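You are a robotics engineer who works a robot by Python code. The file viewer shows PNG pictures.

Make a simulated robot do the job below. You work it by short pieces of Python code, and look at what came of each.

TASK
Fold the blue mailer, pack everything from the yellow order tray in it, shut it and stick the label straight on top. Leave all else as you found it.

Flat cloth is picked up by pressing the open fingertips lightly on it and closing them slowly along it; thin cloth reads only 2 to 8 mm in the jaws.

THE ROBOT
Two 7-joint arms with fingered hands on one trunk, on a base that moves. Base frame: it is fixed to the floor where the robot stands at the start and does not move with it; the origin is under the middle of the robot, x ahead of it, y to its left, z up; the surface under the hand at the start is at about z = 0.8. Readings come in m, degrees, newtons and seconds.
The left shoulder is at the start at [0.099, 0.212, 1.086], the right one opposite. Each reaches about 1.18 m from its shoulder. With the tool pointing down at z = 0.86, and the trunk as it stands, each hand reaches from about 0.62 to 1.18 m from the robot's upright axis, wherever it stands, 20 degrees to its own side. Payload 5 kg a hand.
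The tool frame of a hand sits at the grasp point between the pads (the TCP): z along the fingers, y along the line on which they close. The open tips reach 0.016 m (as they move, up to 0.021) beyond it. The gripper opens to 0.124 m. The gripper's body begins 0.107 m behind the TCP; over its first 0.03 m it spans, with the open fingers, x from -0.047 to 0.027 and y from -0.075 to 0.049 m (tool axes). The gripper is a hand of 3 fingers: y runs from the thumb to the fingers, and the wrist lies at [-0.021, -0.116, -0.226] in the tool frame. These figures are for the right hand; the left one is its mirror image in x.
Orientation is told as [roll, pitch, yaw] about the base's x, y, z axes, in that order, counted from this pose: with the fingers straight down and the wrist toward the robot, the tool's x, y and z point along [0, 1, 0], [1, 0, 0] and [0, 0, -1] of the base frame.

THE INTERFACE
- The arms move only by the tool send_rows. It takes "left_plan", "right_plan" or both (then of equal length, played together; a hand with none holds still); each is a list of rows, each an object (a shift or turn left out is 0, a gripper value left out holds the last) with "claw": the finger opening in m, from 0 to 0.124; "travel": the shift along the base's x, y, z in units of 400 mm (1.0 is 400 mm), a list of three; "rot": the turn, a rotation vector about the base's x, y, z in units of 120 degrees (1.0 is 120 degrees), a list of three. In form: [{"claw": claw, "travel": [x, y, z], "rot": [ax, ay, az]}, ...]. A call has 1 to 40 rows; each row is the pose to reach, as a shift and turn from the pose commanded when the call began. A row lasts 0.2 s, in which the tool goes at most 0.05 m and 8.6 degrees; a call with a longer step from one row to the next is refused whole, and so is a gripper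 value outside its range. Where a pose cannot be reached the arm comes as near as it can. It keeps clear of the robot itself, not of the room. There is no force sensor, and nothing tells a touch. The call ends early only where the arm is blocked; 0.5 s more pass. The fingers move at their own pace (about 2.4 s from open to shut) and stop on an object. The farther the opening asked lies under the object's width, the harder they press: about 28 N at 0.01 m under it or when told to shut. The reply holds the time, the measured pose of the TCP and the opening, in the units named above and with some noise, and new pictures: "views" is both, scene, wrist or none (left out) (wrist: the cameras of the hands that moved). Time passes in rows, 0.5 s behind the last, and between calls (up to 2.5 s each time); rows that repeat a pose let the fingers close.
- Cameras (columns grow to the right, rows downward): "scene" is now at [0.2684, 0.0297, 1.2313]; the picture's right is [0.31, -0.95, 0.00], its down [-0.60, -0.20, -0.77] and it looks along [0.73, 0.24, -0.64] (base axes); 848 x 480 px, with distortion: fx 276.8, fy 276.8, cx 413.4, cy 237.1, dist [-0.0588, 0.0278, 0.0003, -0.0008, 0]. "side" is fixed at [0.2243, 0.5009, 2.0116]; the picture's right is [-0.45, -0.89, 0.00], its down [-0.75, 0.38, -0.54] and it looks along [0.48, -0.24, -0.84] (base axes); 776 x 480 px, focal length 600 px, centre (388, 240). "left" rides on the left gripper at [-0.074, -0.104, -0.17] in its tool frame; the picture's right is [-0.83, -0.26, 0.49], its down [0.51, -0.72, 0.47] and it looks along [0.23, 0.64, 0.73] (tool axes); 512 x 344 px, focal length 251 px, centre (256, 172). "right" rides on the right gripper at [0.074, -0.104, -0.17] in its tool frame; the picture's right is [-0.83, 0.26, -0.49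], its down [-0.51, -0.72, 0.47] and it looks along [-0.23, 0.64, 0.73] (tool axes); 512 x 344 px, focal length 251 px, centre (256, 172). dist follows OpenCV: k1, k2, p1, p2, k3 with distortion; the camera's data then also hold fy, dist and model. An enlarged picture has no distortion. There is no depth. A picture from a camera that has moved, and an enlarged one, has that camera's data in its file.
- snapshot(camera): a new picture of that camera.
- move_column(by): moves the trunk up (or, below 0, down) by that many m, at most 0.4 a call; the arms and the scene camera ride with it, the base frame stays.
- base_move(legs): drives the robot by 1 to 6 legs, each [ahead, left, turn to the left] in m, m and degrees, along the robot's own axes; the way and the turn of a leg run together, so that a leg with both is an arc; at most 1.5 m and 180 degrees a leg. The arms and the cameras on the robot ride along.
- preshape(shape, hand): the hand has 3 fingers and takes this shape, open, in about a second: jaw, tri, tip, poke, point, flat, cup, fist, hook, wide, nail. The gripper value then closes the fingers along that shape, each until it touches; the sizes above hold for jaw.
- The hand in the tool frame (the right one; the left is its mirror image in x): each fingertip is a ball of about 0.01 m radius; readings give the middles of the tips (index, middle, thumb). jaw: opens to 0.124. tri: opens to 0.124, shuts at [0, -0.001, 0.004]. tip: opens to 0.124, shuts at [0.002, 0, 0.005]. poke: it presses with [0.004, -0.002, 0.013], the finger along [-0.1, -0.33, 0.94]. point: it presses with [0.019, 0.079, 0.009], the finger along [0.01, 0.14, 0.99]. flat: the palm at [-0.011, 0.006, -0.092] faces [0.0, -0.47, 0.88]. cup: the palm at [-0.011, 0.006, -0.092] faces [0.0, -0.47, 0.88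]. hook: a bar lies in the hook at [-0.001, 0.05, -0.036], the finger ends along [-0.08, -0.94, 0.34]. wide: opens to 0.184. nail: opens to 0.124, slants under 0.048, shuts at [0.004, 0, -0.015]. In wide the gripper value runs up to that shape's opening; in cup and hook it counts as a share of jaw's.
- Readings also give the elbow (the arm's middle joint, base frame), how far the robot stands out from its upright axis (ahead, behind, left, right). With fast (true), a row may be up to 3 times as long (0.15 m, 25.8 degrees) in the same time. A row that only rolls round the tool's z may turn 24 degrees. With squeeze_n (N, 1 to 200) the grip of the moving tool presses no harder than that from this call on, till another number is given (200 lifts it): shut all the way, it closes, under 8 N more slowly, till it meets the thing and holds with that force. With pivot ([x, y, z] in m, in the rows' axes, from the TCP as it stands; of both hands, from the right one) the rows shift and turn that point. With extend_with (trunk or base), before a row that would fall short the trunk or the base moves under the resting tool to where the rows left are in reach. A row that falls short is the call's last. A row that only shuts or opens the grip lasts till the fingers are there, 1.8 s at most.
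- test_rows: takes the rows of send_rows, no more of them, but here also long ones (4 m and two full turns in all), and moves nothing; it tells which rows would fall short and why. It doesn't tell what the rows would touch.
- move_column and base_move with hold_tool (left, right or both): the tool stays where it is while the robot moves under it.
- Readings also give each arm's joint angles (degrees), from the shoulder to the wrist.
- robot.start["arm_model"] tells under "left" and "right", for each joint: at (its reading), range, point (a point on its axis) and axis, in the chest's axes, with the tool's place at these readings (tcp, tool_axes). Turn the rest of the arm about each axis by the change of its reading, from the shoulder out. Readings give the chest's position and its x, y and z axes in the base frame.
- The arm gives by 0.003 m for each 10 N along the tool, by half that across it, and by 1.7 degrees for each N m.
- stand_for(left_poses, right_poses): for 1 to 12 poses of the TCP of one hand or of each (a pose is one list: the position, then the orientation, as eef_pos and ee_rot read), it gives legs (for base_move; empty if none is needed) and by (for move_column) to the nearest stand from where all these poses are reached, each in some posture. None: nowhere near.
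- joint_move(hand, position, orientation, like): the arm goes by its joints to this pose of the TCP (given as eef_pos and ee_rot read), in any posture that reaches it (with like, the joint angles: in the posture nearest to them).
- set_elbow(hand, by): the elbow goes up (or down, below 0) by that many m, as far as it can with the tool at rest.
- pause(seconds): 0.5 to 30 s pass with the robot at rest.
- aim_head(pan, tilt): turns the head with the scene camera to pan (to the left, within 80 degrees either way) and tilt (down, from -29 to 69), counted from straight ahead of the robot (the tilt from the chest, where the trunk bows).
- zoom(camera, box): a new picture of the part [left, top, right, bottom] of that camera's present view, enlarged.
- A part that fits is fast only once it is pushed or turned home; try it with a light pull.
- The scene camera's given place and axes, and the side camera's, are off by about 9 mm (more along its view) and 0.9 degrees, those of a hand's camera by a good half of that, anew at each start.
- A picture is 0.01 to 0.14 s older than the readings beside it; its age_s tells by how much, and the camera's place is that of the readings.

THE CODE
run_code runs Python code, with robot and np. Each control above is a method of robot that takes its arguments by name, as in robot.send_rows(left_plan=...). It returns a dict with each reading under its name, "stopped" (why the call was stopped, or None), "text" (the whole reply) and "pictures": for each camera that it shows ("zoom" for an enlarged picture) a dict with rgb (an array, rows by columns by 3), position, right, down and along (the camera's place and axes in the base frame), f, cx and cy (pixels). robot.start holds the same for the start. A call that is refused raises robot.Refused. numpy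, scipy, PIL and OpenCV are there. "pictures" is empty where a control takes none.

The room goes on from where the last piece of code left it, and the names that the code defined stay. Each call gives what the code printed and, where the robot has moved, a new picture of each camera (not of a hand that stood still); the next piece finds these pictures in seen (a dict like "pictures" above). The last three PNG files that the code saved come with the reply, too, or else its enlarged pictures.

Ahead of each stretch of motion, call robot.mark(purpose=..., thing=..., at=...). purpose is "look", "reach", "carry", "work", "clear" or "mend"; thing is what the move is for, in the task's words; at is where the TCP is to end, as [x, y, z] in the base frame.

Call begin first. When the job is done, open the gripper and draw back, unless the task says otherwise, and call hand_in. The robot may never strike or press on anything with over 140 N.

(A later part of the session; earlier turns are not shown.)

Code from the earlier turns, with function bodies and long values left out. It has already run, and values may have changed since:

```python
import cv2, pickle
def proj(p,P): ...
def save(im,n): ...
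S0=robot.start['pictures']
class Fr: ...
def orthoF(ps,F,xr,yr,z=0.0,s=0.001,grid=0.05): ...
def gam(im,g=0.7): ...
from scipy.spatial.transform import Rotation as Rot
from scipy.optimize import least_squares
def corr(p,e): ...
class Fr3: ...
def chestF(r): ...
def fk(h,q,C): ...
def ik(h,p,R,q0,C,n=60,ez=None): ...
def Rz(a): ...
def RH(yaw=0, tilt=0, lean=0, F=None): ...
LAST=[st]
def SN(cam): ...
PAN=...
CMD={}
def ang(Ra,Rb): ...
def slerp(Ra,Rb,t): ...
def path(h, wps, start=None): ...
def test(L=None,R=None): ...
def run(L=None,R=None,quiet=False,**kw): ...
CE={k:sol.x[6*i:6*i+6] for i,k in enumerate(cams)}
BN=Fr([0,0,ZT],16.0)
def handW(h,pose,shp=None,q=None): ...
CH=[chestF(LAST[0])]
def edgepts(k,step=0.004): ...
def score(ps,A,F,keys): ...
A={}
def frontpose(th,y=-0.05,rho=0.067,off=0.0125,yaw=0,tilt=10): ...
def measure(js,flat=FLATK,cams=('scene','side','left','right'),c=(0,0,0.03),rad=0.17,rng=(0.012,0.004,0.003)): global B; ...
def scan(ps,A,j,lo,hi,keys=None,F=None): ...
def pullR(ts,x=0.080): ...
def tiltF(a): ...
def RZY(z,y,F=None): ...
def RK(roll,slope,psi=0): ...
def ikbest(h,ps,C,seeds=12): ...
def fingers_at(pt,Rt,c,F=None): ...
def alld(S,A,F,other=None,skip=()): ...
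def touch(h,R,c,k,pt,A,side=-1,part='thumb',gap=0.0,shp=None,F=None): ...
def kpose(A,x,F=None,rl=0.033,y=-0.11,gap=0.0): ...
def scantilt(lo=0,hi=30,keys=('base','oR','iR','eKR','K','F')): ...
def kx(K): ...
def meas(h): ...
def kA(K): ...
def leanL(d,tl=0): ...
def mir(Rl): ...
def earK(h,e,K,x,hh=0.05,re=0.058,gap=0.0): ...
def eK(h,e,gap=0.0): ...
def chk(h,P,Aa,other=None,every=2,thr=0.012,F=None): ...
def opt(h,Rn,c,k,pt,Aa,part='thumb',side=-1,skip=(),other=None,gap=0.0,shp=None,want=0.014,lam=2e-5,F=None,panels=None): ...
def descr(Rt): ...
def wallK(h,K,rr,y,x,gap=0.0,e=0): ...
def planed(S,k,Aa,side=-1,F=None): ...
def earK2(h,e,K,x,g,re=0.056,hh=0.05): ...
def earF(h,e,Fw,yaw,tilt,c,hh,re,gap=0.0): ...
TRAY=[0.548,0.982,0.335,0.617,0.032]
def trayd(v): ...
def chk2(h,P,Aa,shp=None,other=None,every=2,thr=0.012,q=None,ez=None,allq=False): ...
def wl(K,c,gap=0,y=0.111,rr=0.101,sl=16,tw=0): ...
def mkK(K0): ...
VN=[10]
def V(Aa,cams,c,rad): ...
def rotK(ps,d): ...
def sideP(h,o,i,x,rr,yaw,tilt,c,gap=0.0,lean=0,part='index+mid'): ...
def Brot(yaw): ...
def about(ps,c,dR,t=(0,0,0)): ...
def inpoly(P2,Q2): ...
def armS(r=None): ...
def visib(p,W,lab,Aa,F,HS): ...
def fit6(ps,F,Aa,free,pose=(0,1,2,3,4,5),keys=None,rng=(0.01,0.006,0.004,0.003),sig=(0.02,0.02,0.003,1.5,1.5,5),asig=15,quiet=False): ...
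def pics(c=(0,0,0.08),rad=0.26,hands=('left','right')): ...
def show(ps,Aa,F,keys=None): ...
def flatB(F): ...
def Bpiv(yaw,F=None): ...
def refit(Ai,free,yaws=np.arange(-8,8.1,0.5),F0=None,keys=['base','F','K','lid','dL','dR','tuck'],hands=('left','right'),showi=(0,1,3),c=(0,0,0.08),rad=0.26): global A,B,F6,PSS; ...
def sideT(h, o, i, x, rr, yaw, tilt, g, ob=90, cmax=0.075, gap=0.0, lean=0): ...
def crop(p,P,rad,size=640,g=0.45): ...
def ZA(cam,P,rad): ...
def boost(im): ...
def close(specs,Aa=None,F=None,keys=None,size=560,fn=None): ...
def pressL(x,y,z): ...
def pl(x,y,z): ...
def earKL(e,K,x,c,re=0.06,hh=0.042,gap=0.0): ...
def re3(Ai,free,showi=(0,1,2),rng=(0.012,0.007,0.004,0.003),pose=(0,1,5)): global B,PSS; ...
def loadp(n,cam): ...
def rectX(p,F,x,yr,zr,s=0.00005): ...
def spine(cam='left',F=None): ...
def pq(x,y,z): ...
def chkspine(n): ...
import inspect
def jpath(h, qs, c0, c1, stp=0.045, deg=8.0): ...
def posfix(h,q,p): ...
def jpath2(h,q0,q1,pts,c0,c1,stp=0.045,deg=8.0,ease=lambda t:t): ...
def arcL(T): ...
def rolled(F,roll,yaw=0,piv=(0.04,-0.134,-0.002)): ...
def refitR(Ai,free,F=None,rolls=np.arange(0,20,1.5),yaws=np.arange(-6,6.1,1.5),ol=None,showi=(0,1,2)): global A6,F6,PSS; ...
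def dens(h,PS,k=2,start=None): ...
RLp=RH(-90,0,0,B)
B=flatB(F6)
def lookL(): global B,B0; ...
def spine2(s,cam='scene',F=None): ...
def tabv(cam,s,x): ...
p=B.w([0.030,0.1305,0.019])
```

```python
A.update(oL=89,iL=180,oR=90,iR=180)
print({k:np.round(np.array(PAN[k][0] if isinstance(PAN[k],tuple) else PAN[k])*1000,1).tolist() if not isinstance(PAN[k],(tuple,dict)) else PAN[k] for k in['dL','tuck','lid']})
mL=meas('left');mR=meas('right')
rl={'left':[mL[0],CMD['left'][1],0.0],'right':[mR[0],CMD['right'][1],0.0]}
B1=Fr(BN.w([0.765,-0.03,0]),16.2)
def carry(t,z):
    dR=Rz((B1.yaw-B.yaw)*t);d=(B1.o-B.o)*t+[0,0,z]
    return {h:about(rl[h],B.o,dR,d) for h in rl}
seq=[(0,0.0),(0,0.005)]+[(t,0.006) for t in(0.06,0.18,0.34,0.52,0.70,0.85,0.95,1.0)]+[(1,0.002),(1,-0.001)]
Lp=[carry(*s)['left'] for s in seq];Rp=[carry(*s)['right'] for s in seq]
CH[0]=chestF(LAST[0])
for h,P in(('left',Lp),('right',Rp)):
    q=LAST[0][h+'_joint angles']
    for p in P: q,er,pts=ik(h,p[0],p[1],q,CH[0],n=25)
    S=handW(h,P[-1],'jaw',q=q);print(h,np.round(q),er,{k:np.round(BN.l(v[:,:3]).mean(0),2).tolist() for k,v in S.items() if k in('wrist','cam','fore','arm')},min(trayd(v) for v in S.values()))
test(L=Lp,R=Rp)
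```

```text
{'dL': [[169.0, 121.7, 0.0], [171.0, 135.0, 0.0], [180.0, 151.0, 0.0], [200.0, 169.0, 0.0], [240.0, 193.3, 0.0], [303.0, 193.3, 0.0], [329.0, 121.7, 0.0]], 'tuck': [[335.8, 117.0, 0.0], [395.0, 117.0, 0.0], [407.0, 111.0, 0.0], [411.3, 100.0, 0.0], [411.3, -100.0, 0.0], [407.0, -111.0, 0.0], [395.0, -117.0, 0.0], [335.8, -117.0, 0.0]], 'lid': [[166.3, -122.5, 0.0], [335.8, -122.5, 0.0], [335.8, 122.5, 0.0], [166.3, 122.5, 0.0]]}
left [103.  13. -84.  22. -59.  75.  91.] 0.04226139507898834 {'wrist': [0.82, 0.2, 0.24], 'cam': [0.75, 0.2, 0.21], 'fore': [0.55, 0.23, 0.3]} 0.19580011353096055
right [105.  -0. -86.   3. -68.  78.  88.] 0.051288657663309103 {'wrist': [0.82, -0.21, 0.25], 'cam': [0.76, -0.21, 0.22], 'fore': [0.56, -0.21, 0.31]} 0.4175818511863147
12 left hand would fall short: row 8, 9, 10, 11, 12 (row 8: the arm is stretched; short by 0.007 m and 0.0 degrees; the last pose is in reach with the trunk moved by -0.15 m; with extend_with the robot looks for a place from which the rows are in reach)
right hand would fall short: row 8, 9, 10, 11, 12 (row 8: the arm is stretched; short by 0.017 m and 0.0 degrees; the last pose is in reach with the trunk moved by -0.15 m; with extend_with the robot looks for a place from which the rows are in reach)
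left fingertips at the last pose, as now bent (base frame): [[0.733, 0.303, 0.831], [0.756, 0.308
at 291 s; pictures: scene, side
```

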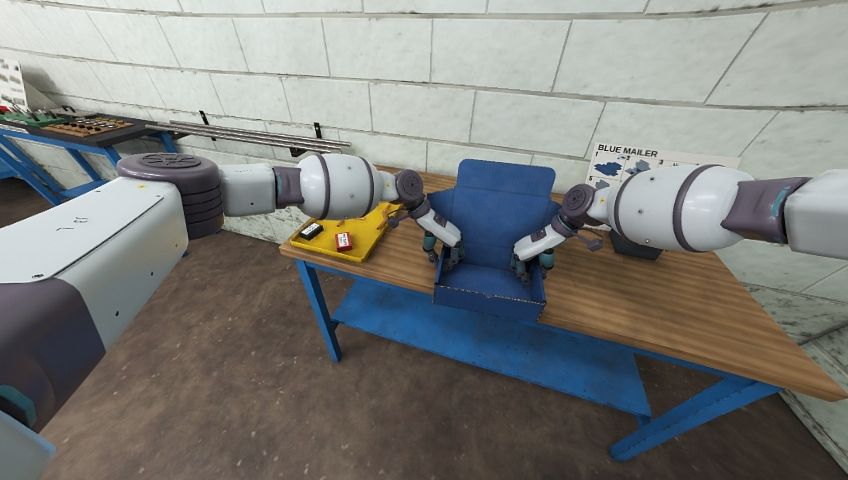

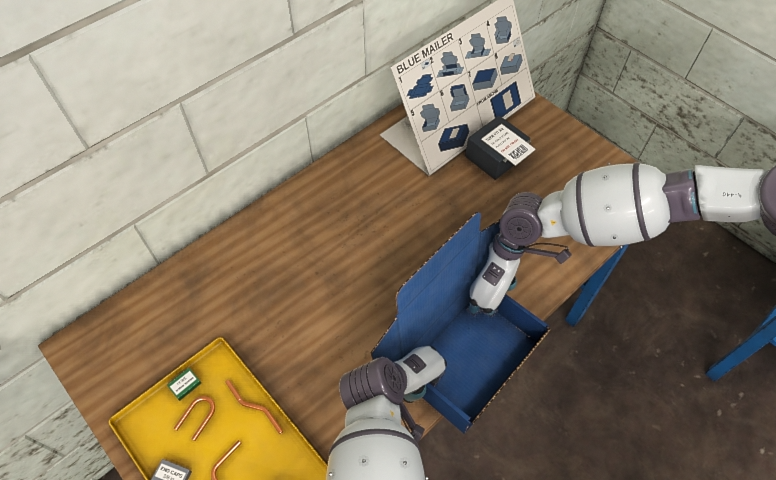

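```python
B1=Fr(BN.w([0.596,-0.03,0]),16.2)
seq=[(0,-0.004),(0,0.003),(0.15,0.008),(0.45,0.011),(0.8,0.012),(1,0.012)]
Lp=[carry(*s)['left'] for s in seq];Rp=[carry(*s)['right'] for s in seq]
robot.mark(purpose='carry',thing='the folded mailer: further onto the bench',at=[float(v) for v in Lp[-1][0]+Rz(16.2)@np.array([0.2,0.05,-0.012])])
r=run(L=Lp,R=Rp)
B=B1;B0=B
ps=pics((0,0,0.1),0.27,('left','right'))
G=Fr3(B1.o+[0,0,0.012],B1.R);G.yaw=B1.yaw
F6,A6=fit6(ps,G,A,['K','lid','F'],rng=(0.012,0.008,0.004),sig=(0.02,0.02,0.01,3,3,5))
```

```text
t 292.9
  left box [ 64.6 124.7  42.8] err [ 0.9  1.  -3. ] 0.4deg w 0.0136 q [107.  36. -97.  70. -57.  58. 111.] el [0.15 0.49 1.18]
     tips [[54.9, 112.9, 39.7], [78.0, 108.3, 40.0], [63.9, 134.4, 40.8]] tool [[-8.5, 12.7, 3.2], [14.9, 15.1, 2.8], [-1.5, -9.6, 2.0]]
  right box [  45.2 -130.4   33.8] err [-1.   0.1 -1.1] 0.4deg w 0.0002 q [ 123.   26. -128.   70.  -42.   48.  111.] el [ 0.42 -0.32  1.28]
     tips [[37.2, -124.1, 28.1], [61.0, -125.6, 27.1], [42.1, -149.1, 33.3]] tool [[8.6, 6.5, 4.5], [-15.2, 7.6, 5.2], [1.1, -18.4, 4.3]]
n [807, 751, 446, 387] bench [ 0.5941 -0.0279  0.0112] yaw 15.3 pitch 0.1 roll -0.3 K=83.0(0.4) lid=1.9(0.5) F=87.5(0.2)
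at 293 s; pictures: scene, right, left, side, 1523_zoom.png, 1525_zoom.png
```

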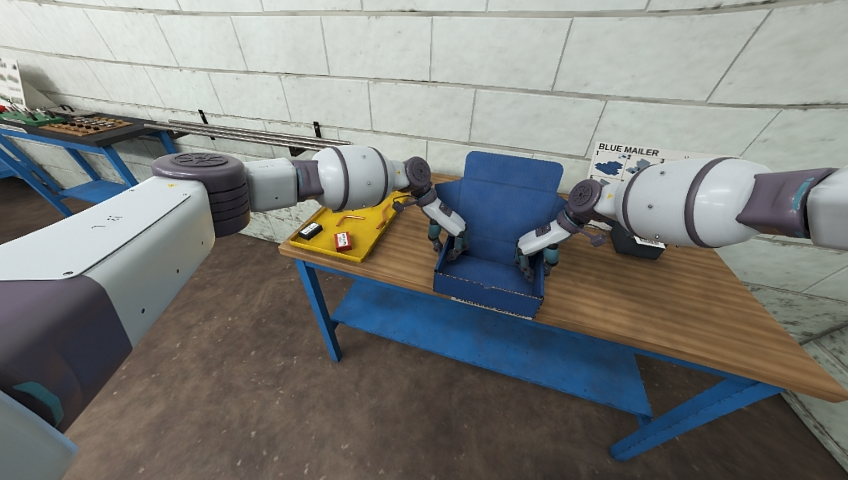

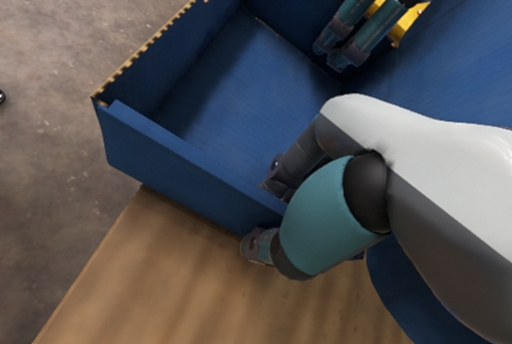

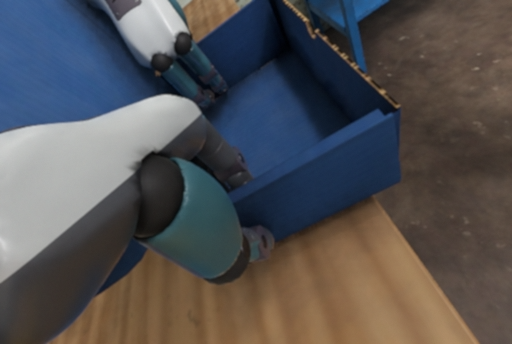

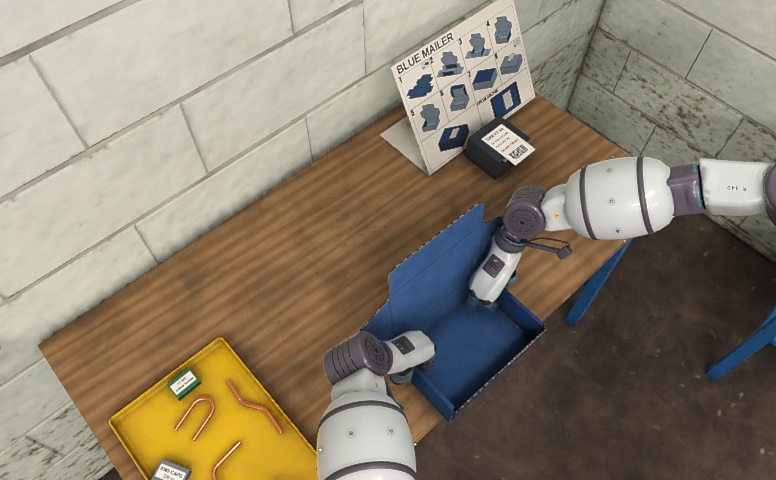

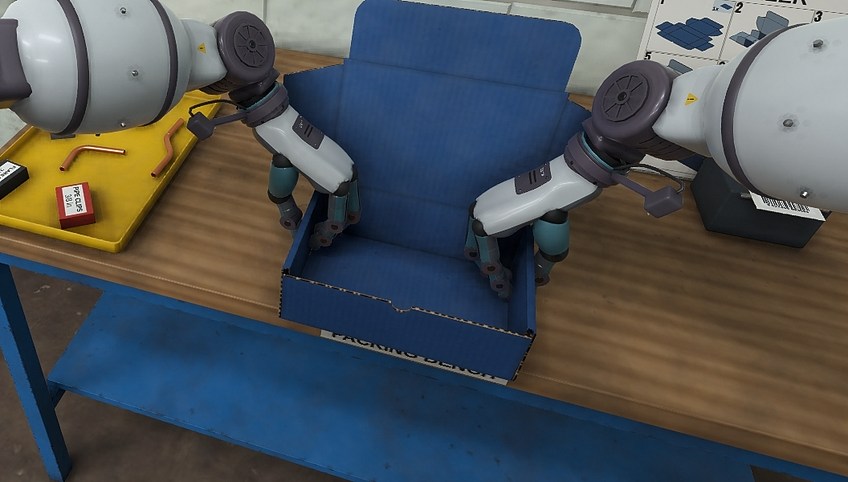

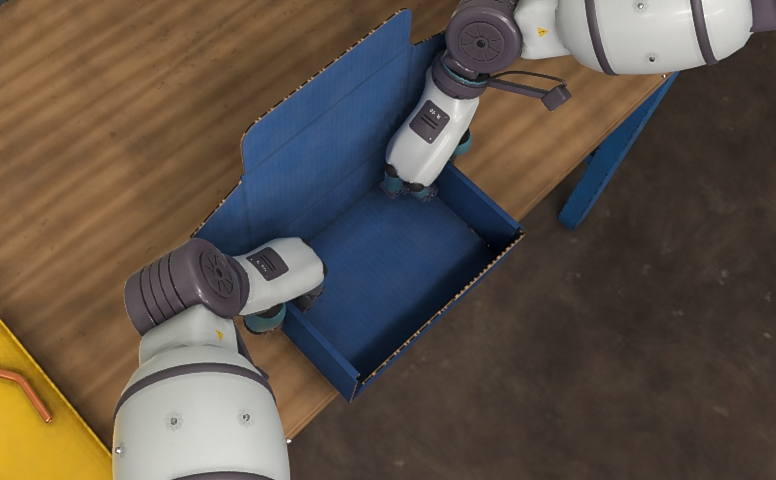

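```python
pose0=list(LAST[0]['robot x, y, heading'])
r=robot.base_move(legs=[[0.2,0.05,0]]);LAST[0]=r;print(r['stopped']);print(r['robot x, y, heading'],pose0)
pose1=r['robot x, y, heading']
def ride(p0,p1):
    dR=Rz(p1[2]-p0[2]);c=np.array([p0[0],p0[1],0]);d=np.array([p1[0]-p0[0],p1[1]-p0[1],0]);return c,dR,d
c_,dR_,d_=ride(pose0,pose1)
for h in('left','right'):
    CMD[h]=about(CMD[h],c_,dR_,d_);print(h,np.round((np.array(r[h+'_eef_pos'])-CMD[h][0])*1000,1))
G=Fr3(c_+dR_@(F6.o-c_)+d_,dR_@F6.R);G.yaw=F6.yaw+pose1[2]-pose0[2];B=flatB(G);B0=B
ps=pics((0,0,0.1),0.27,('left','right'))
F6,A6=fit6(ps,G,A,['K','lid','F'],rng=(0.012,0.008,0.004),sig=(0.02,0.02,0.01,3,3,5));B=flatB(F6)
```

```text
None
[0.0019, 0.0168, 16.5] [-0.1769, -0.0853, 16.2]
left [ 1.8  1.4 -3.4]
right [-0.5  0.8 -2. ]
n [799, 731, 444, 390] bench [0.7948 0.0243 0.0104] yaw 15.2 pitch -0.0 roll -0.5 K=83.7(0.5) lid=0.8(0.6) F=87.4(0.2)
at 295 s; pictures: scene, right, left, side, 1531_zoom.png, 1533_zoom.png
```

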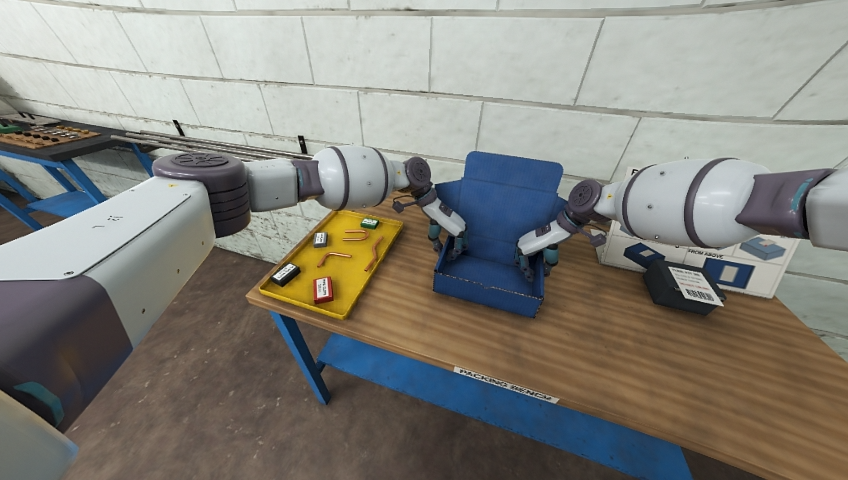

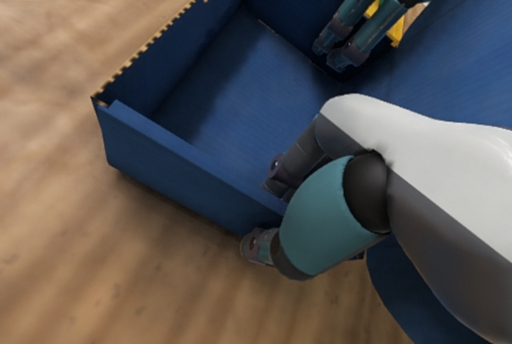

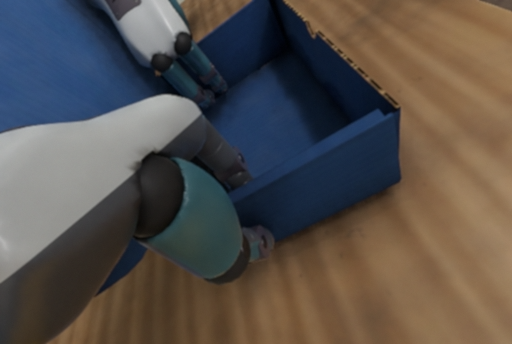

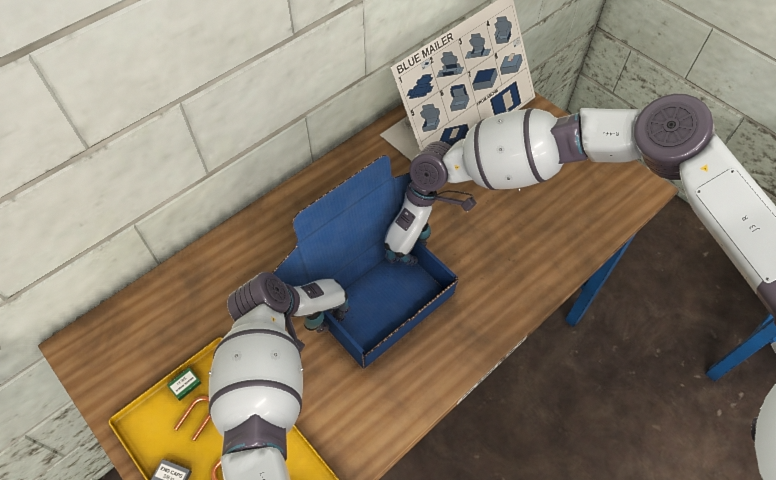

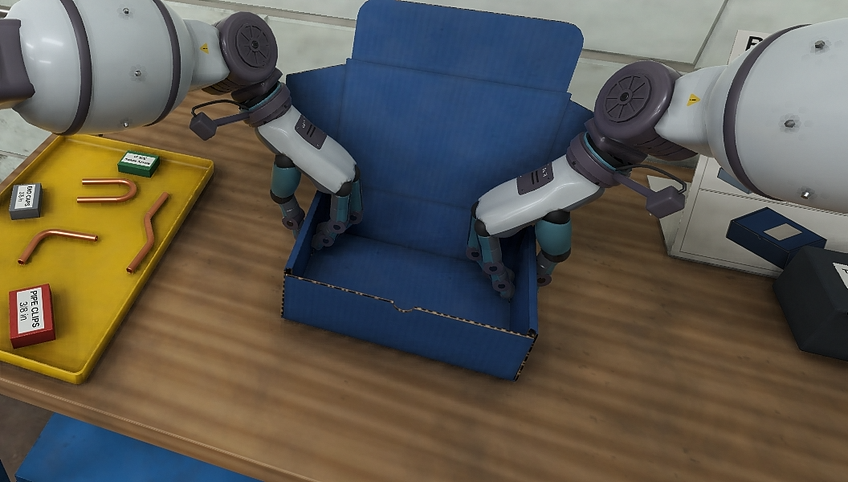

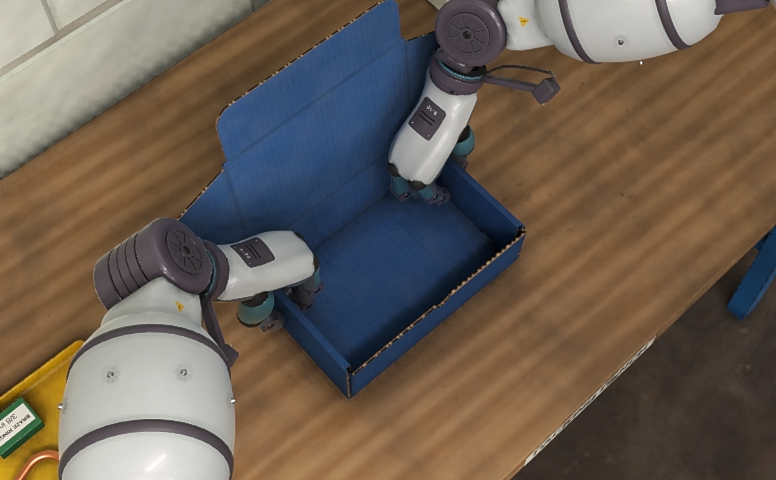

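```python
PL={}
for h in('left','right'):
    p,R,c=CMD[h];PL[h]=[[p+[0,0,-0.005],R,0.0],[p+[0,0,-0.009],R,0.0],[p+[0,0,-0.0105],R,0.0]]
robot.mark(purpose='carry',thing='the folded mailer: set it down',at=[float(v) for v in PL['left'][-1][0]])
r=run(L=PL['left'],R=PL['right'],quiet=True)
robot.mark(purpose='clear',thing='the folded mailer',at=[float(v) for v in PL['left'][-1][0]])
r=run(L=[[CMD['left'][0],CMD['left'][1],0.036]],R=[[CMD['right'][0],CMD['right'][1],0.036]])
refit(dict(A),['K','lid','F','oL','oR'],F0=B,yaws=np.arange(-2,2.1,1))
save(np.hstack([spine2(1),spine2(-1),tabv('right',1,-0.046),tabv('left',-1,-0.046)]),'c9.png')
```

```text
t 298.6
  left box [ 30.4 132.   36. ] err [0.6 0.8 0.7] 0.2deg w 0.0359 q [106.  36. -97.  70. -58.  58. 110.] el [0.33 0.6  1.17]
     tips [[21.8, 105.1, 30.6], [46.0, 105.4, 31.4], [29.6, 161.0, 33.4]] tool [[-9.1, 26.7, 5.4], [15.1, 26.9, 4.5], [-0.1, -29.0, 2.6]]
  right box [  42.3 -121.6   24.6] err [-0.2  1.7  0.2] 0.4deg w 0.0358 q [ 123.   25. -128.   69.  -42.   48.  110.] el [ 0.6  -0.21  1.28]
     tips [[34.0, -96.0, 14.1], [58.5, -94.8, 12.7], [42.5, -150.4, 26.2]] tool [[7.9, 27.4, 5.0], [-16.7, 28.4, 6.1], [0.3, -28.5, 4.4]]
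n [759, 728, 438, 391] bench [0.7957 0.0238 0.0024] yaw 15.3 pitch -0.5 roll -0.4 K=84.3(0.4) lid=-0.2(0.6) F=87.8(0.2) oL=88.7(0.2) oR=89.7(0.2)
v80.png
left tips [[21.0, 105.0, 29.0], [46.0, 106.0, 29.0], [29.0, 161.0, 32.0]] w 0.0359 err [0.6 0.8 0.7]
right tips [[33.0, -96.0, 11.0], [58.0, -94.0, 9.0], [42.0, -150.0, 22.0]] w 0.0358 err [-0.2  1.7  0.2]
at 299 s; pictures: scene, right, left, side
```

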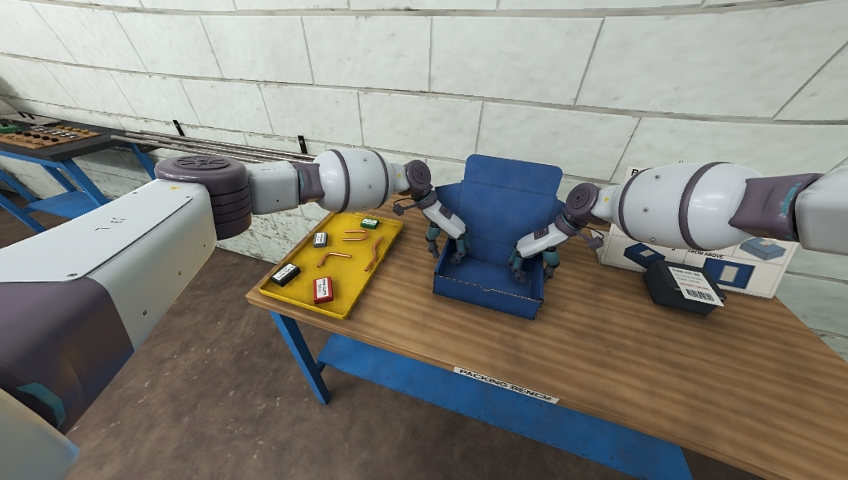

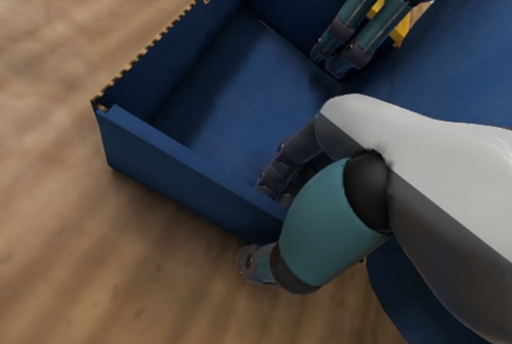

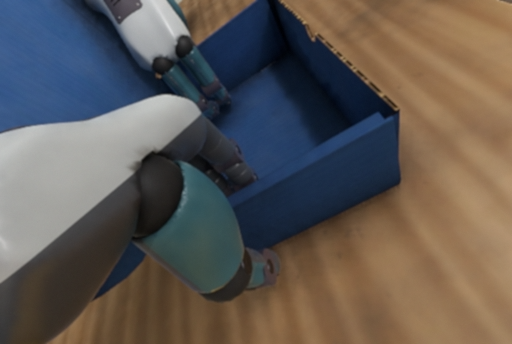

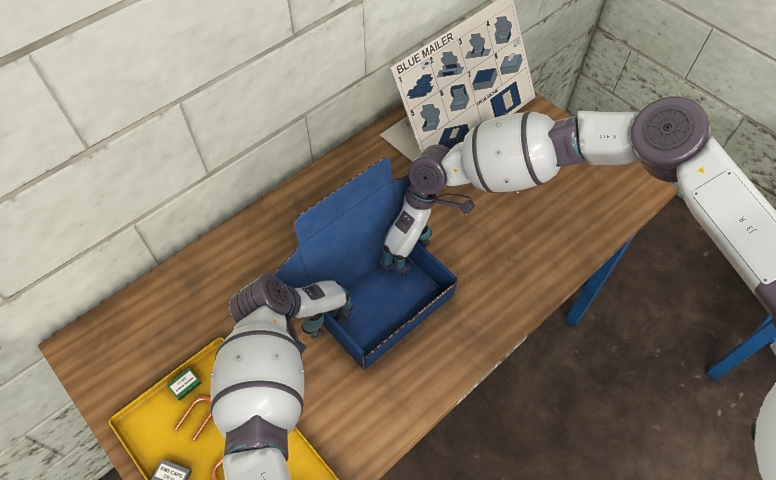

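View /workdir/runs/start0/c9.png

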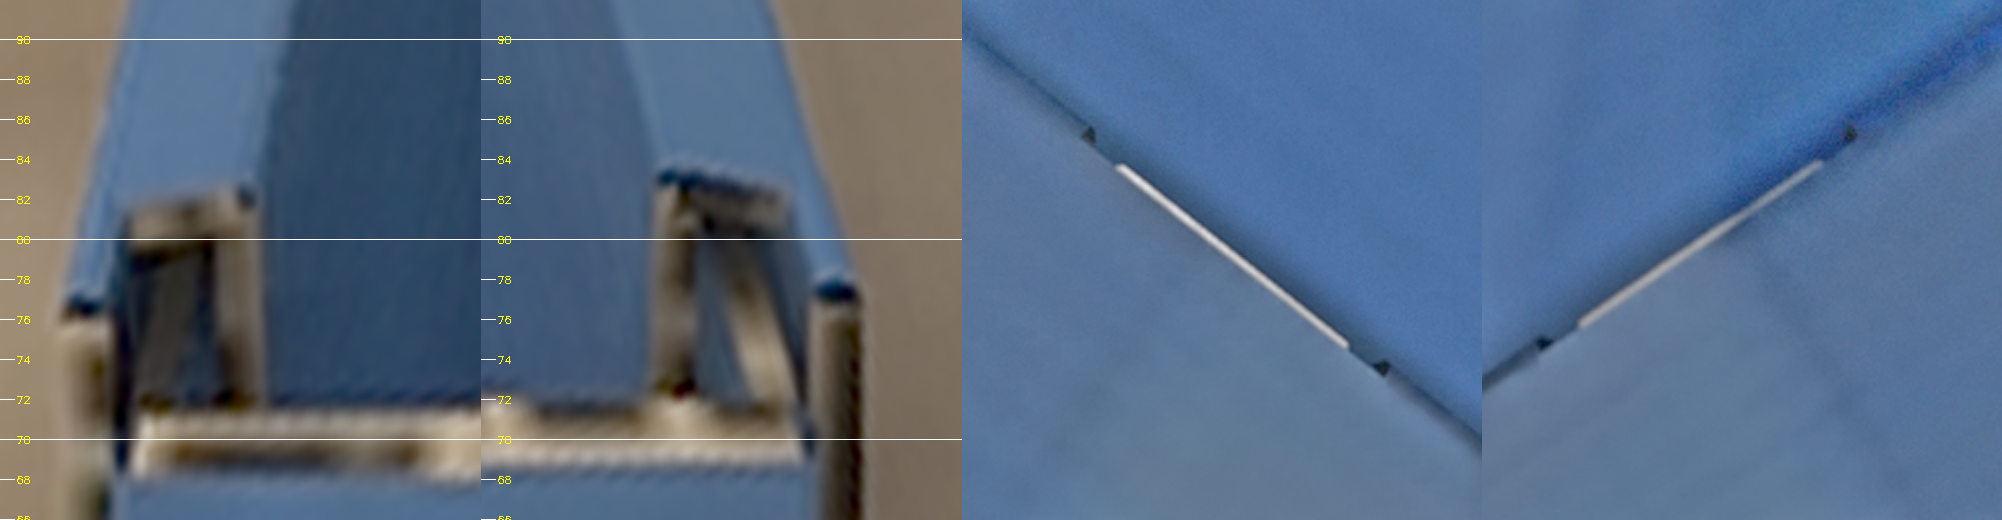

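```python
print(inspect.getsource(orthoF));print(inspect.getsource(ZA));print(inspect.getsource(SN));print(type(S0),S0.keys() if hasattr(S0,'keys') else '',CE)
pt=ZA('scene',BN.w([0.765,0.475,0.0]),0.26)
save(pt['rgb'],'t0.png')
import os;print(len(os.listdir('.')),sorted(os.listdir('.'))[:40])
```

```text
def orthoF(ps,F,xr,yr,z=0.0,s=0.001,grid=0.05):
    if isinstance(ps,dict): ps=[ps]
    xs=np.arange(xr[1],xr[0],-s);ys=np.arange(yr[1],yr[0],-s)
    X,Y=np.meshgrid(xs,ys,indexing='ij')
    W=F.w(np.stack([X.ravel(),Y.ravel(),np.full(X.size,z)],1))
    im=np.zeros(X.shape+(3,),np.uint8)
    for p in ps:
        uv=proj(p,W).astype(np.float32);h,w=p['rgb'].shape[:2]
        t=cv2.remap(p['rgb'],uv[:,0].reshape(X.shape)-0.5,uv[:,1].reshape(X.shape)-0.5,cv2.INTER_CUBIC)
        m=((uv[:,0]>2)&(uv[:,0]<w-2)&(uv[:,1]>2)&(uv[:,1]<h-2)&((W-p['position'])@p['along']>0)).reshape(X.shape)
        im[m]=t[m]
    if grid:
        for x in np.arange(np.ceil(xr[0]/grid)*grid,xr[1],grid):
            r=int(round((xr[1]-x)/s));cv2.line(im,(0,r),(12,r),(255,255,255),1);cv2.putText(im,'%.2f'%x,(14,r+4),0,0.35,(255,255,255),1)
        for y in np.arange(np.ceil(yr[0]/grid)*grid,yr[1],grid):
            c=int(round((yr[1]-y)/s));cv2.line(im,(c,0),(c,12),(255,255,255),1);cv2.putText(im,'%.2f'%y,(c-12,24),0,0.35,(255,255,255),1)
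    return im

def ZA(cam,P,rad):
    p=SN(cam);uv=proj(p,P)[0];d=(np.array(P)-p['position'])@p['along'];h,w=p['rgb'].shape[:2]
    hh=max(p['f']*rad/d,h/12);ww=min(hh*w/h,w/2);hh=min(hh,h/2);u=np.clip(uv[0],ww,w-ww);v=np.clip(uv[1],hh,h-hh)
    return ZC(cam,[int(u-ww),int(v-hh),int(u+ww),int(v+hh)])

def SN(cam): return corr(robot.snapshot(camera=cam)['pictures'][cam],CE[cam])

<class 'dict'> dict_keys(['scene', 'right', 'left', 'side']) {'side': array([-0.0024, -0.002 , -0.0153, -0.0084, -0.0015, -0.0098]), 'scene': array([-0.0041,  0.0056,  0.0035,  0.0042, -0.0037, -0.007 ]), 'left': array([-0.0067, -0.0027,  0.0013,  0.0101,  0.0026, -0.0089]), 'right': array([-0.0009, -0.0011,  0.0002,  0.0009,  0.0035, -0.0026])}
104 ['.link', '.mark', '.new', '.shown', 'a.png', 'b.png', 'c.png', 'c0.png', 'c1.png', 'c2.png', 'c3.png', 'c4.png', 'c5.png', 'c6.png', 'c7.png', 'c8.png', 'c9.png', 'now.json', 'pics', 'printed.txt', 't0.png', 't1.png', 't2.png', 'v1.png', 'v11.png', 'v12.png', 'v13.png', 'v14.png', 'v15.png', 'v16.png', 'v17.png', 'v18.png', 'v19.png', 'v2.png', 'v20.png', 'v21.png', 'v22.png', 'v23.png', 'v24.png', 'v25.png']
at 299 s; pictures: t0.png
```

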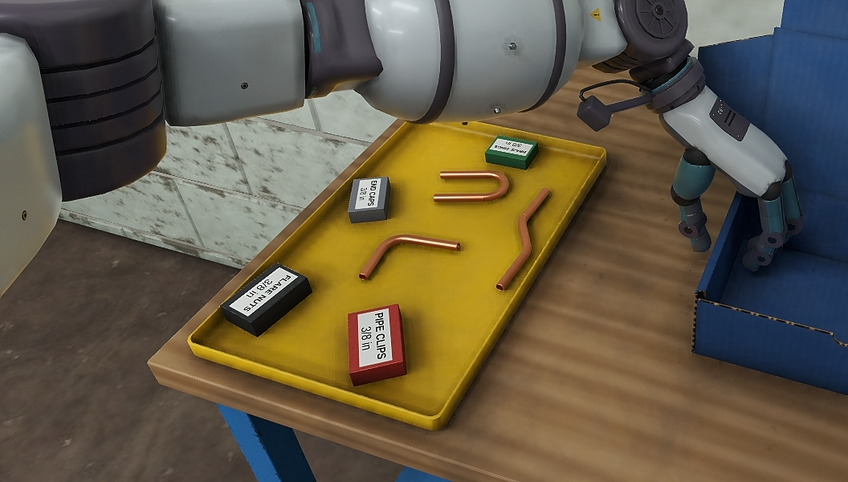

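```python
IT0={'green':(0.94,0.457),'grey':(0.80,0.57),'black':(0.63,0.58),'red':(0.62,0.45),'U':(0.86,0.48),'L':(0.74,0.49),'S':(0.80,0.38)}
ZS={k:ZA('scene',BN.w([x,y,0.01]),0.085) for k,(x,y) in IT0.items()}
s0=corr(S0['side'],CE['side'])
a=orthoF([pt]+list(ZS.values()),BN,(0.53,1.0),(0.32,0.64),z=0.005,s=0.0005)
b=orthoF([s0],BN,(0.53,1.0),(0.32,0.64),z=0.005,s=0.0005)
save(np.hstack([a,b]),'t1.png')
```

```text
at 299 s; pictures: t1.png
```

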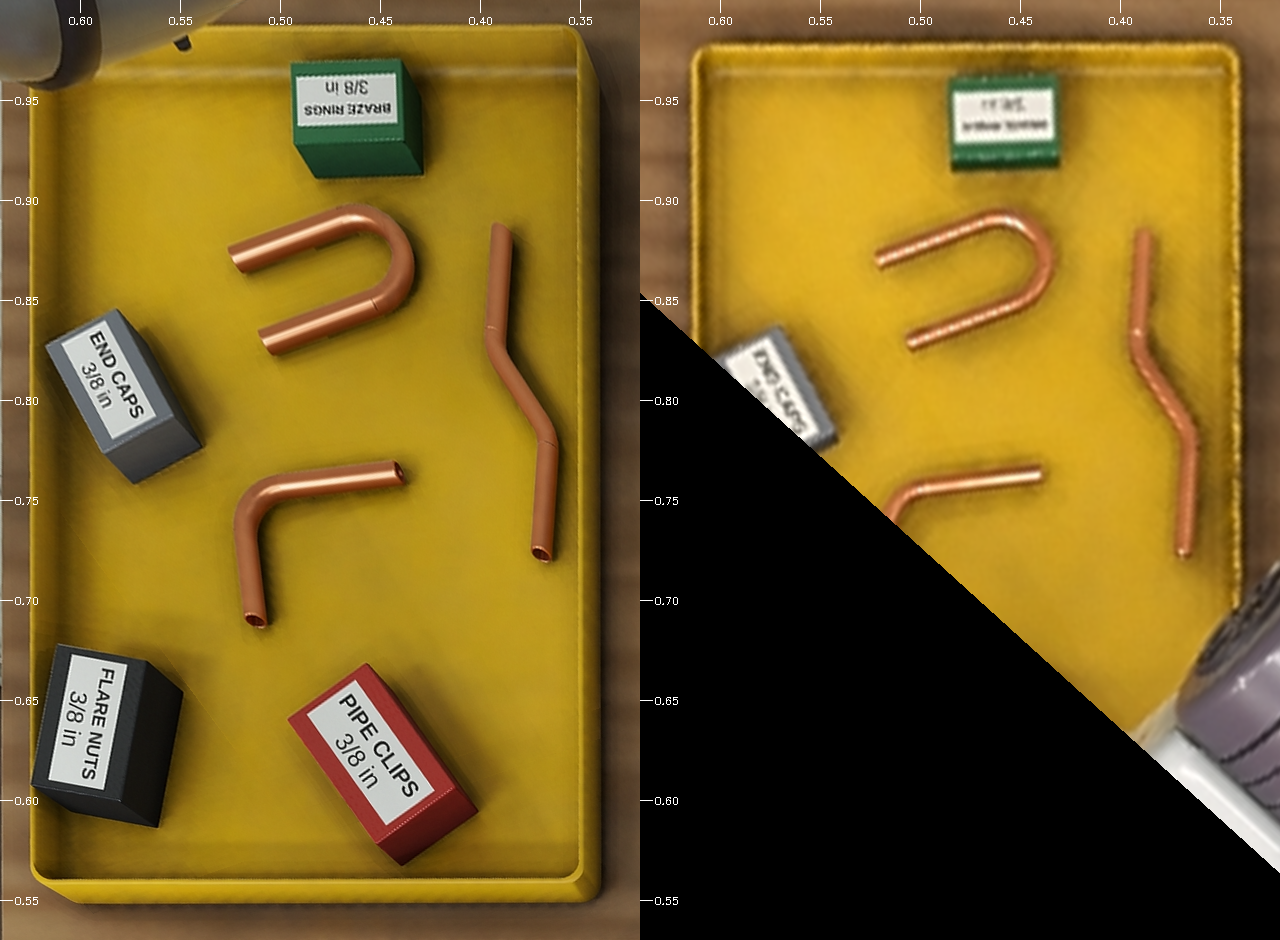

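```python
C0=BN.l(pt['position']);print('cam',C0)
def px2b(c,r_,z=0.005): return np.array([1.0-r_*0.0005,0.64-c*0.0005,z])
def lift(c,r_,z):
    P=px2b(c,r_);return C0+(P-C0)*(z-C0[2])/(P[2]-C0[2])
ZF=0.001
CN={'red':([(288,719),(367,663),(454,787),(378,843)],{3:(402,866),2:(478,811)}),
    'black':([(58,644),(148,659),(121,799),(31,785)],{2:(158,827),1:(184,692)}),
    'grey':([(46,345),(116,309),(171,418),(101,455)],{3:(135,484),2:(203,447)}),
    'green':([(291,62),(402,60),(404,143),(294,145)],{3:(316,178),2:(424,175)})}
ITM={}
for k,(top,bot) in CN.items():
    f=lambda H:np.concatenate([(lift(*top[i],H[0])-lift(*b_,ZF))[:2] for i,b_ in bot.items()])
    so=least_squares(f,[0.025]);H=so.x[0];T=np.array([lift(*t,H) for t in top]);c=T.mean(0)
    e1=(T[1]-T[0]+T[2]-T[3])/2;e2=(T[2]-T[1]+T[3]-T[0])/2
    if np.linalg.norm(e1)<np.linalg.norm(e2): e1,e2=e2,e1
    yl=np.degrees(np.arctan2(e1[1],e1[0]));yl=(yl+90)%180-90
    ITM[k]=dict(c=c[:2],yaw=yl,L=np.linalg.norm(e1),W=np.linalg.norm(e2),H=H)
    print(k,np.round(c,4),'long yaw %.1f L %.4f W %.4f top %.4f'%(yl,ITM[k]['L'],ITM[k]['W'],H),np.round(so.fun*1000,1))
TB={'U':[(237,258),(345,220),(385,225),(401,262),(385,298),(267,342)],'L':[(400,473),(275,487),(252,503),(247,525),(256,620)],'S':[(502,228),(497,335),(503,355),(541,425),(548,447),(542,554)]}
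TUB={k:np.array([lift(*p_,0.006) for p_ in v]) for k,v in TB.items()}
for k,v in TUB.items():
    seg=np.diff(v,axis=0);ln=np.linalg.norm(seg,axis=1);com=((v[1:]+v[:-1])/2*ln[:,None]).sum(0)/ln.sum();print(k,np.round(v[:,:2],4).tolist(),'len',ln.sum(),'com',np.round(com,4))
print(TRAY)
```

```text
cam [0.2272 0.0521 0.5999]
red [0.6135 0.444  0.0201] long yaw 35.5 L 0.0742 W 0.0466 top 0.0201 [ 0.3 -0.7 -0.1  0.5]
black [0.627  0.5793 0.0225] long yaw -10.9 L 0.0694 W 0.0442 top 0.0225 [ 0.6 -0.5  0.6 -0.5]
grey [0.7962 0.5739 0.0182] long yaw 26.7 L 0.0599 W 0.0386 top 0.0182 [-1.2  1.6 -1.7  1.6]
green [0.9363 0.459  0.0152] long yaw -89.0 L 0.0543 W 0.0408 top 0.0152 [-0.1  0.5 -0.7  0.8]
U [[0.8699, 0.5207], [0.8889, 0.4668], [0.8864, 0.4468], [0.8679, 0.4388], [0.85, 0.4468], [0.828, 0.5057]] len 0.17991939372307797 com [0.8637 0.4723 0.006 ]
L [[0.7626, 0.4393], [0.7556, 0.5017], [0.7476, 0.5132], [0.7366, 0.5157], [0.6892, 0.5112]] len 0.13566447159205564 com [0.7407 0.4931 0.006 ]
S [[0.8849, 0.3884], [0.8315, 0.3909], [0.8215, 0.3879], [0.7866, 0.369], [0.7756, 0.3655], [0.7222, 0.3685]] len 0.16866674709713572 com [0.8035 0.3783 0.006 ]
[0.548, 0.982, 0.335, 0.617, 0.032]
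at 299 s; pictures: none, as the robot has not moved
```

```python
CH[0]=chestF(LAST[0]);qc=np.array(LAST[0]['left_joint angles'])
print('shoulder',np.round(BN.l(fk('left',qc,CH[0])[2][1]),3))
G0={'red':(0.6135,0.444,35.5),'red2':(0.6135,0.444,-54.5),'black':(0.627,0.579,-10.9),'grey':(0.796,0.574,26.7),'green':(0.936,0.459,-89),'green+':(0.936,0.459,91),'U':(0.843,0.465,20.5),'L':(0.756,0.492,6.4),'S':(0.8035,0.378,-61.6),'boxA':(0.795,-0.058,0),'boxT':(0.795,0.08,0)}
for k,(x,y,yw) in G0.items():
    out=[]
    for seed in([100,36,-95,70,-58,58,110],[60,30,-50,80,40,-60,20],[90,40,-80,80,-120,50,160],[70,40,-70,80,100,50,-80]):
        q,er,pts=ik('left',BN.w([x,y,0.02]),RH(yw,0,0,BN),seed,CH[0],n=120)
        out.append('%s%s'%(np.round(q).astype(int).tolist(),' ERR%.3f'%er if er>0.002 else ''))
    print(k,*out,sep='\n    ')
```

```text
shoulder [0.077 0.23  0.45 ]
red
    [34, -3, 24, 127, -164, 93, 172] ERR0.196
    [44, 69, -36, 123, 28, -81, 82]
    [34, -3, 24, 127, -164, 93, 172] ERR0.196
    [36, -2, 24, 123, 164, 94, -172] ERR0.032
red2
    [91, 81, -87, 105, -73, 40, 135]
    [47, 76, -35, 105, 97, -50, -42]
    [80, 80, -75, 105, -75, 41, 135]
    [92, 81, -88, 105, 107, -40, -45]
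black
    [67, 88, -65, 104, -105, 31, 172] ERR0.099
    [35, 86, -31, 104, 74, -33, 10]
    [20, 54, 13, 104, -120, 66, 172]
    [51, 93, -44, 124, 164, 39, -144] ERR0.457
grey
    [53, 16, 21, 89, -164, 82, 172] ERR0.096
    [60, 58, -34, 88, 38, -66, 47]
    [53, 16, 21, 89, -164, 82, 172] ERR0.096
    [55, 11, 26, 90, 164, 82, -172] ERR0.104
green
    [103, 22, -87, 3, -53, 91, 68] ERR0.046
    [102, 22, -47, 4, 85, -92, -112] ERR0.047
    [100, 29, -68, 19, -71, 89, 76] ERR0.043
    [103, 21, -59, 2, 98, -92, -113] ERR0.045
green+
    [109, 29, -107, 47, -116, 85, -64]
    [83, 20, -31, 47, -1, -100, 93]
    [102, -15, 88, 47, -116, -63, 70]
    [85, -7, 39, 47, 110, 83, -111]
U
    [55, 12, 13, 89, -164, 81, 172] ERR0.112
    [66, 50, -39, 87, 34, -69, 46]
    [55, 12, 13, 89, -164, 81, 172] ERR0.112
    [57, 6, 19, 89, 164, 82, -172] ERR0.087
L
    [47, 16, 19, 98, -164, 87, 170]
    [55, 62, -34, 98, 45, -60, 34]
    [47, 16, 19, 98, -164, 87, 170]
    [87, 74, -75, 116, 164, 59, -121] ERR0.401
S
    [99, 56, -89, 77, -66, 50, 124]
    [73, 50, -45, 77, 90, -67, -51]
    [91, 56, -76, 77, -73, 54, 127]
    [91, 56, -76, 77, 107, -54, -53]
boxA
    [48, -15, -18, 101, -164, 83, 172] ERR0.247
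    [79, 17, -65, 92, 21, -84, 62]
    [48, -15, -18, 101, -164, 83, 172] ERR0.247
    [52, -13, -20, 92, 164, 86, -162]
boxT
    [48, -6, -10, 104, -164, 86, 172] ERR0.176
    [74, 30, -58, 100, 25, -80, 55]
    [48, -6, -10, 104, -164, 86, 172] ERR0.176
    [49, -10, -7, 100, 164, 87, -172] ERR0.036
at 299 s; pictures: none, as the robot has not moved
```

```python
from scipy.interpolate import BSpline
def curve(pts):
    pts=np.array(pts,float);n=len(pts);k=min(2,n-1)
    t=np.r_[[0]*k,np.linspace(0,1,n-k+1),[1]*k];P=BSpline(t,pts,k)(np.linspace(0,1,400));d=np.r_[0,np.cumsum(np.linalg.norm(np.diff(P,axis=0),axis=1))]
    return (lambda u:np.array([np.interp(u*d[-1],d,P[:,i]) for i in range(3)])),d[-1]
def sm(u,a,b): x=np.clip((u-a)/(b-a+1e-9),0,1);return 0.5*x+0.5*x*x*(3-2*x)
def cut(f,L,stp=0.045,deg=8.0,s0=0.02,s1=0.012):
    us=np.linspace(0,1,1200);PP=[f(u) for u in us];cost=[0]
    for i in range(1,len(us)):
        d0=us[i]*L;d1=(1-us[i])*L;st=min(stp,s0+0.7*d0,s1+0.6*d1)
        cost.append(cost[-1]+max(np.linalg.norm(PP[i][0]-PP[i-1][0])/st,ang(PP[i][1],PP[i-1][1])/deg))
    n=int(np.ceil(cost[-1]));return [f(np.interp(cost[-1]*k/n,cost,us)) for k in range(1,n+1)]
def flow(h,pts,R1=None,c1=None,rr=(0.12,0.85),cr=(0.1,0.7),start=None,**kw):
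    p0,R0_,c0=start or CMD[h];R1=R0_ if R1 is None else R1;c1=c0 if c1 is None else c1
    g,L=curve([p0]+list(pts))
    return cut(lambda u:[g(u),slerp(R0_,R1,sm(u,*rr)),c0+(c1-c0)*sm(u,*cr)],L,**kw)
def flowJ(h,pts,q1,c1,rr=(0.12,0.85),cr=(0.1,0.7),q0=None,start=None,R1=None,**kw):
    p0,R0_,c0=start or CMD[h];q0=np.array(LAST[0][h+'_joint angles'] if q0 is None else q0,float)
    g,L=curve([p0]+list(pts));ua,ub=rr
    qa,_,_=ik(h,g(ua),R0_,q0,CH[0]);Rb=fk(h,q1,CH[0])[1] if R1 is None else R1;qb,_,_=ik(h,g(ub),Rb,q1,CH[0])
    ts=np.linspace(0,1,60);Q=[posfix(h,qa+(qb-qa)*sm(t,0,1),g(ua+(ub-ua)*t)) for t in ts]
    from scipy.spatial.transform import Slerp
    SL=Slerp(ts,Rot.from_matrix([R0_]+[fk(h,q,CH[0])[1] for q in Q[1:-1]]+[Rb]))
    P=cut(lambda u:[g(u),SL(np.clip((u-ua)/(ub-ua),0,1)).as_matrix(),c0+(c1-c0)*sm(u,*cr)],L,**kw)
    return P,Q
h='left'
it=ITM['red'];gp=BN.w([*it['c'],0.0185]);Rg=RH(it['yaw'],0,0,BN);cg=it['L']+0.016
q1,er,_=ik(h,gp,Rg,[44,69,-36,123,28,-81,82],CH[0])
p0=CMD[h][0]
P1,Q1=flowJ(h,[p0+[0,0,0.115],B.w([-0.10,0.28,0.19]),gp+[0,0,0.15],gp+[0,0,0.055]],q1,cg,rr=(0.17,0.9),R1=Rg,s1=0.03)
q=chk2(h,P1,A,'jaw',every=2,allq=True)
print(len(P1),[np.round(q_).astype(int).tolist() for q_ in Q1[::10]])
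p0=CMD['right'][0]
PR=flow('right',[p0+B.d([0,-0.006,0.05]),p0+B.d([-0.005,-0.012,0.115]),B.w([-0.03,-0.27,0.20])],RH(90,0,0,B),0.036,rr=(0.0,0.5),s1=0.03)
q=chk2('right',PR,A,'jaw',every=1,allq=True)
```

```text
0 [107  37 -95  72 -59  60 113] el1.18  mid-iL:12 mid-eKL:12
2 [108  44 -89  80 -59  60 116] el1.20  
4 [102  54 -83  89 -53  48 114] el1.18  
6 [ 95  63 -79  97 -44  35 112] el1.17  
8 [ 88  70 -76 106 -35  19 109] el1.17  
10 [ 83  76 -74 114 -24   3 107] el1.18  
12 [ 84  81 -79 122 -14 -15 104] el1.20  
14 [ 86  84 -80 129   1 -33  98] el1.21  
16 [ 86  84 -77 133  14 -51  94] el1.22  
18 [ 88  83 -75 134  27 -67  90] el1.22  
20 [ 88  80 -74 130  38 -79  89] el1.21  
22 [ 84  78 -76 126  37 -78  91] el1.19   TRAY-index:25
23 [[109, 40, -92, 77, -61, 63, 116], [104, 56, -86, 91, -49, 45, 112], [91, 71, -79, 106, -31, 18, 106], [77, 80, -70, 122, -10, -14, 99], [68, 84, -59, 132, 11, -45, 92], [64, 81, -49, 134, 28, -71, 86]]
0 [ 118   30 -114   70  -54   54  116] el1.25  thumb2-sR:4 thumb2-oR:5 thumb-sR:6 thumb-oR:7 thumb2-eKR:9 thumb2-iR:10 thumb-eKR:11
1 [ 116   34 -105   72  -57   58  116] el1.24  
2 [114  38 -99  75 -57  61 116] el1.23  
3 [114  43 -96  78 -57  63 116] el1.23  
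4 [114  47 -93  81 -58  65 116] el1.24  
5 [114  51 -91  84 -58  68 116] el1.24  
6 [114  55 -90  86 -58  70 116] el1.24
at 299 s; pictures: none, as the robot has not moved
```

```python
PR2=PR+[PR[-1]]*(len(P1)-len(PR))
robot.mark(purpose='reach',thing='red PIPE CLIPS carton in the yellow tray',at=[float(v) for v in gp])
r=run(L=P1,R=PR2)
def blk(k):
    it=ITM[k];Rr=Rz(it['yaw']);c=np.r_[it['c'],0]
    return np.array([BN.w(c+Rr@np.array([sx*it['L']/2,sy*it['W']/2,z])) for z in(it['H'],it.get('z0',ZF)) for sx,sy in((1,1),(1,-1),(-1,-1),(-1,1))])
def drawblk(q,im,k):
    uv=np.round(proj(q,blk(k))*16-8).astype(np.int32)
    cv2.polylines(im,[uv[:4]],True,(0,255,255),1,cv2.LINE_AA,4);cv2.polylines(im,[uv[4:]],True,(255,0,255),1,cv2.LINE_AA,4);return im
def seeit(k,cams=('left','scene'),rad=0.07,size=600):
    ims=[]
    for cam in cams:
        W=blk(k).mean(0) if k in ITM else BN.w(TUB[k].mean(0));q=crop(ZA(cam,W,rad),W,rad,size);im=gam(q['rgb'],0.7).copy()
        if k in ITM: drawblk(q,im,k)
        else: cv2.polylines(im,[np.round(proj(q,BN.w(TUB[k]))*16-8).astype(np.int32)],False,(0,255,255),1,cv2.LINE_AA,4)
        ims.append(im)
    VN[0]+=1;n='v%d.png'%VN[0];save(np.hstack(ims),n);print(n)
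seeit('red')
```

```text
t 303.8
  left box [-184.9  415.8   73.2] err [ 2.5 -2.1 -0.3] 0.1deg w 0.0879 q [ 95.  78. -88. 126.  37. -77.  93.] el [0.   0.72 1.2 ]
     tips [[-136.2, 440.2, 68.2], [-150.5, 460.5, 67.4], [-229.9, 382.8, 70.8]] tool [[-9.1, 53.7, 5.1], [15.7, 54.2, 5.9], [0.1, -55.8, 2.3]]
  right box [ -31.9 -270.5  199.2] err [-1.9 -0.5 -0.8] 0.2deg w 0.0361 q [ 136.   50. -123.   86.  -38.   59.  105.] el [ 0.53 -0.41  1.35]
     tips [[-39.8, -243.1, 194.2], [-15.2, -242.1, 193.0], [-32.2, -299.0, 194.9]] tool [[7.9, 27.4, 5.0], [-16.7, 28.4, 6.1], [0.3, -28.5, 4.4]]
v81.png
at 304 s; pictures: scene, right, left, side, v81.png
```

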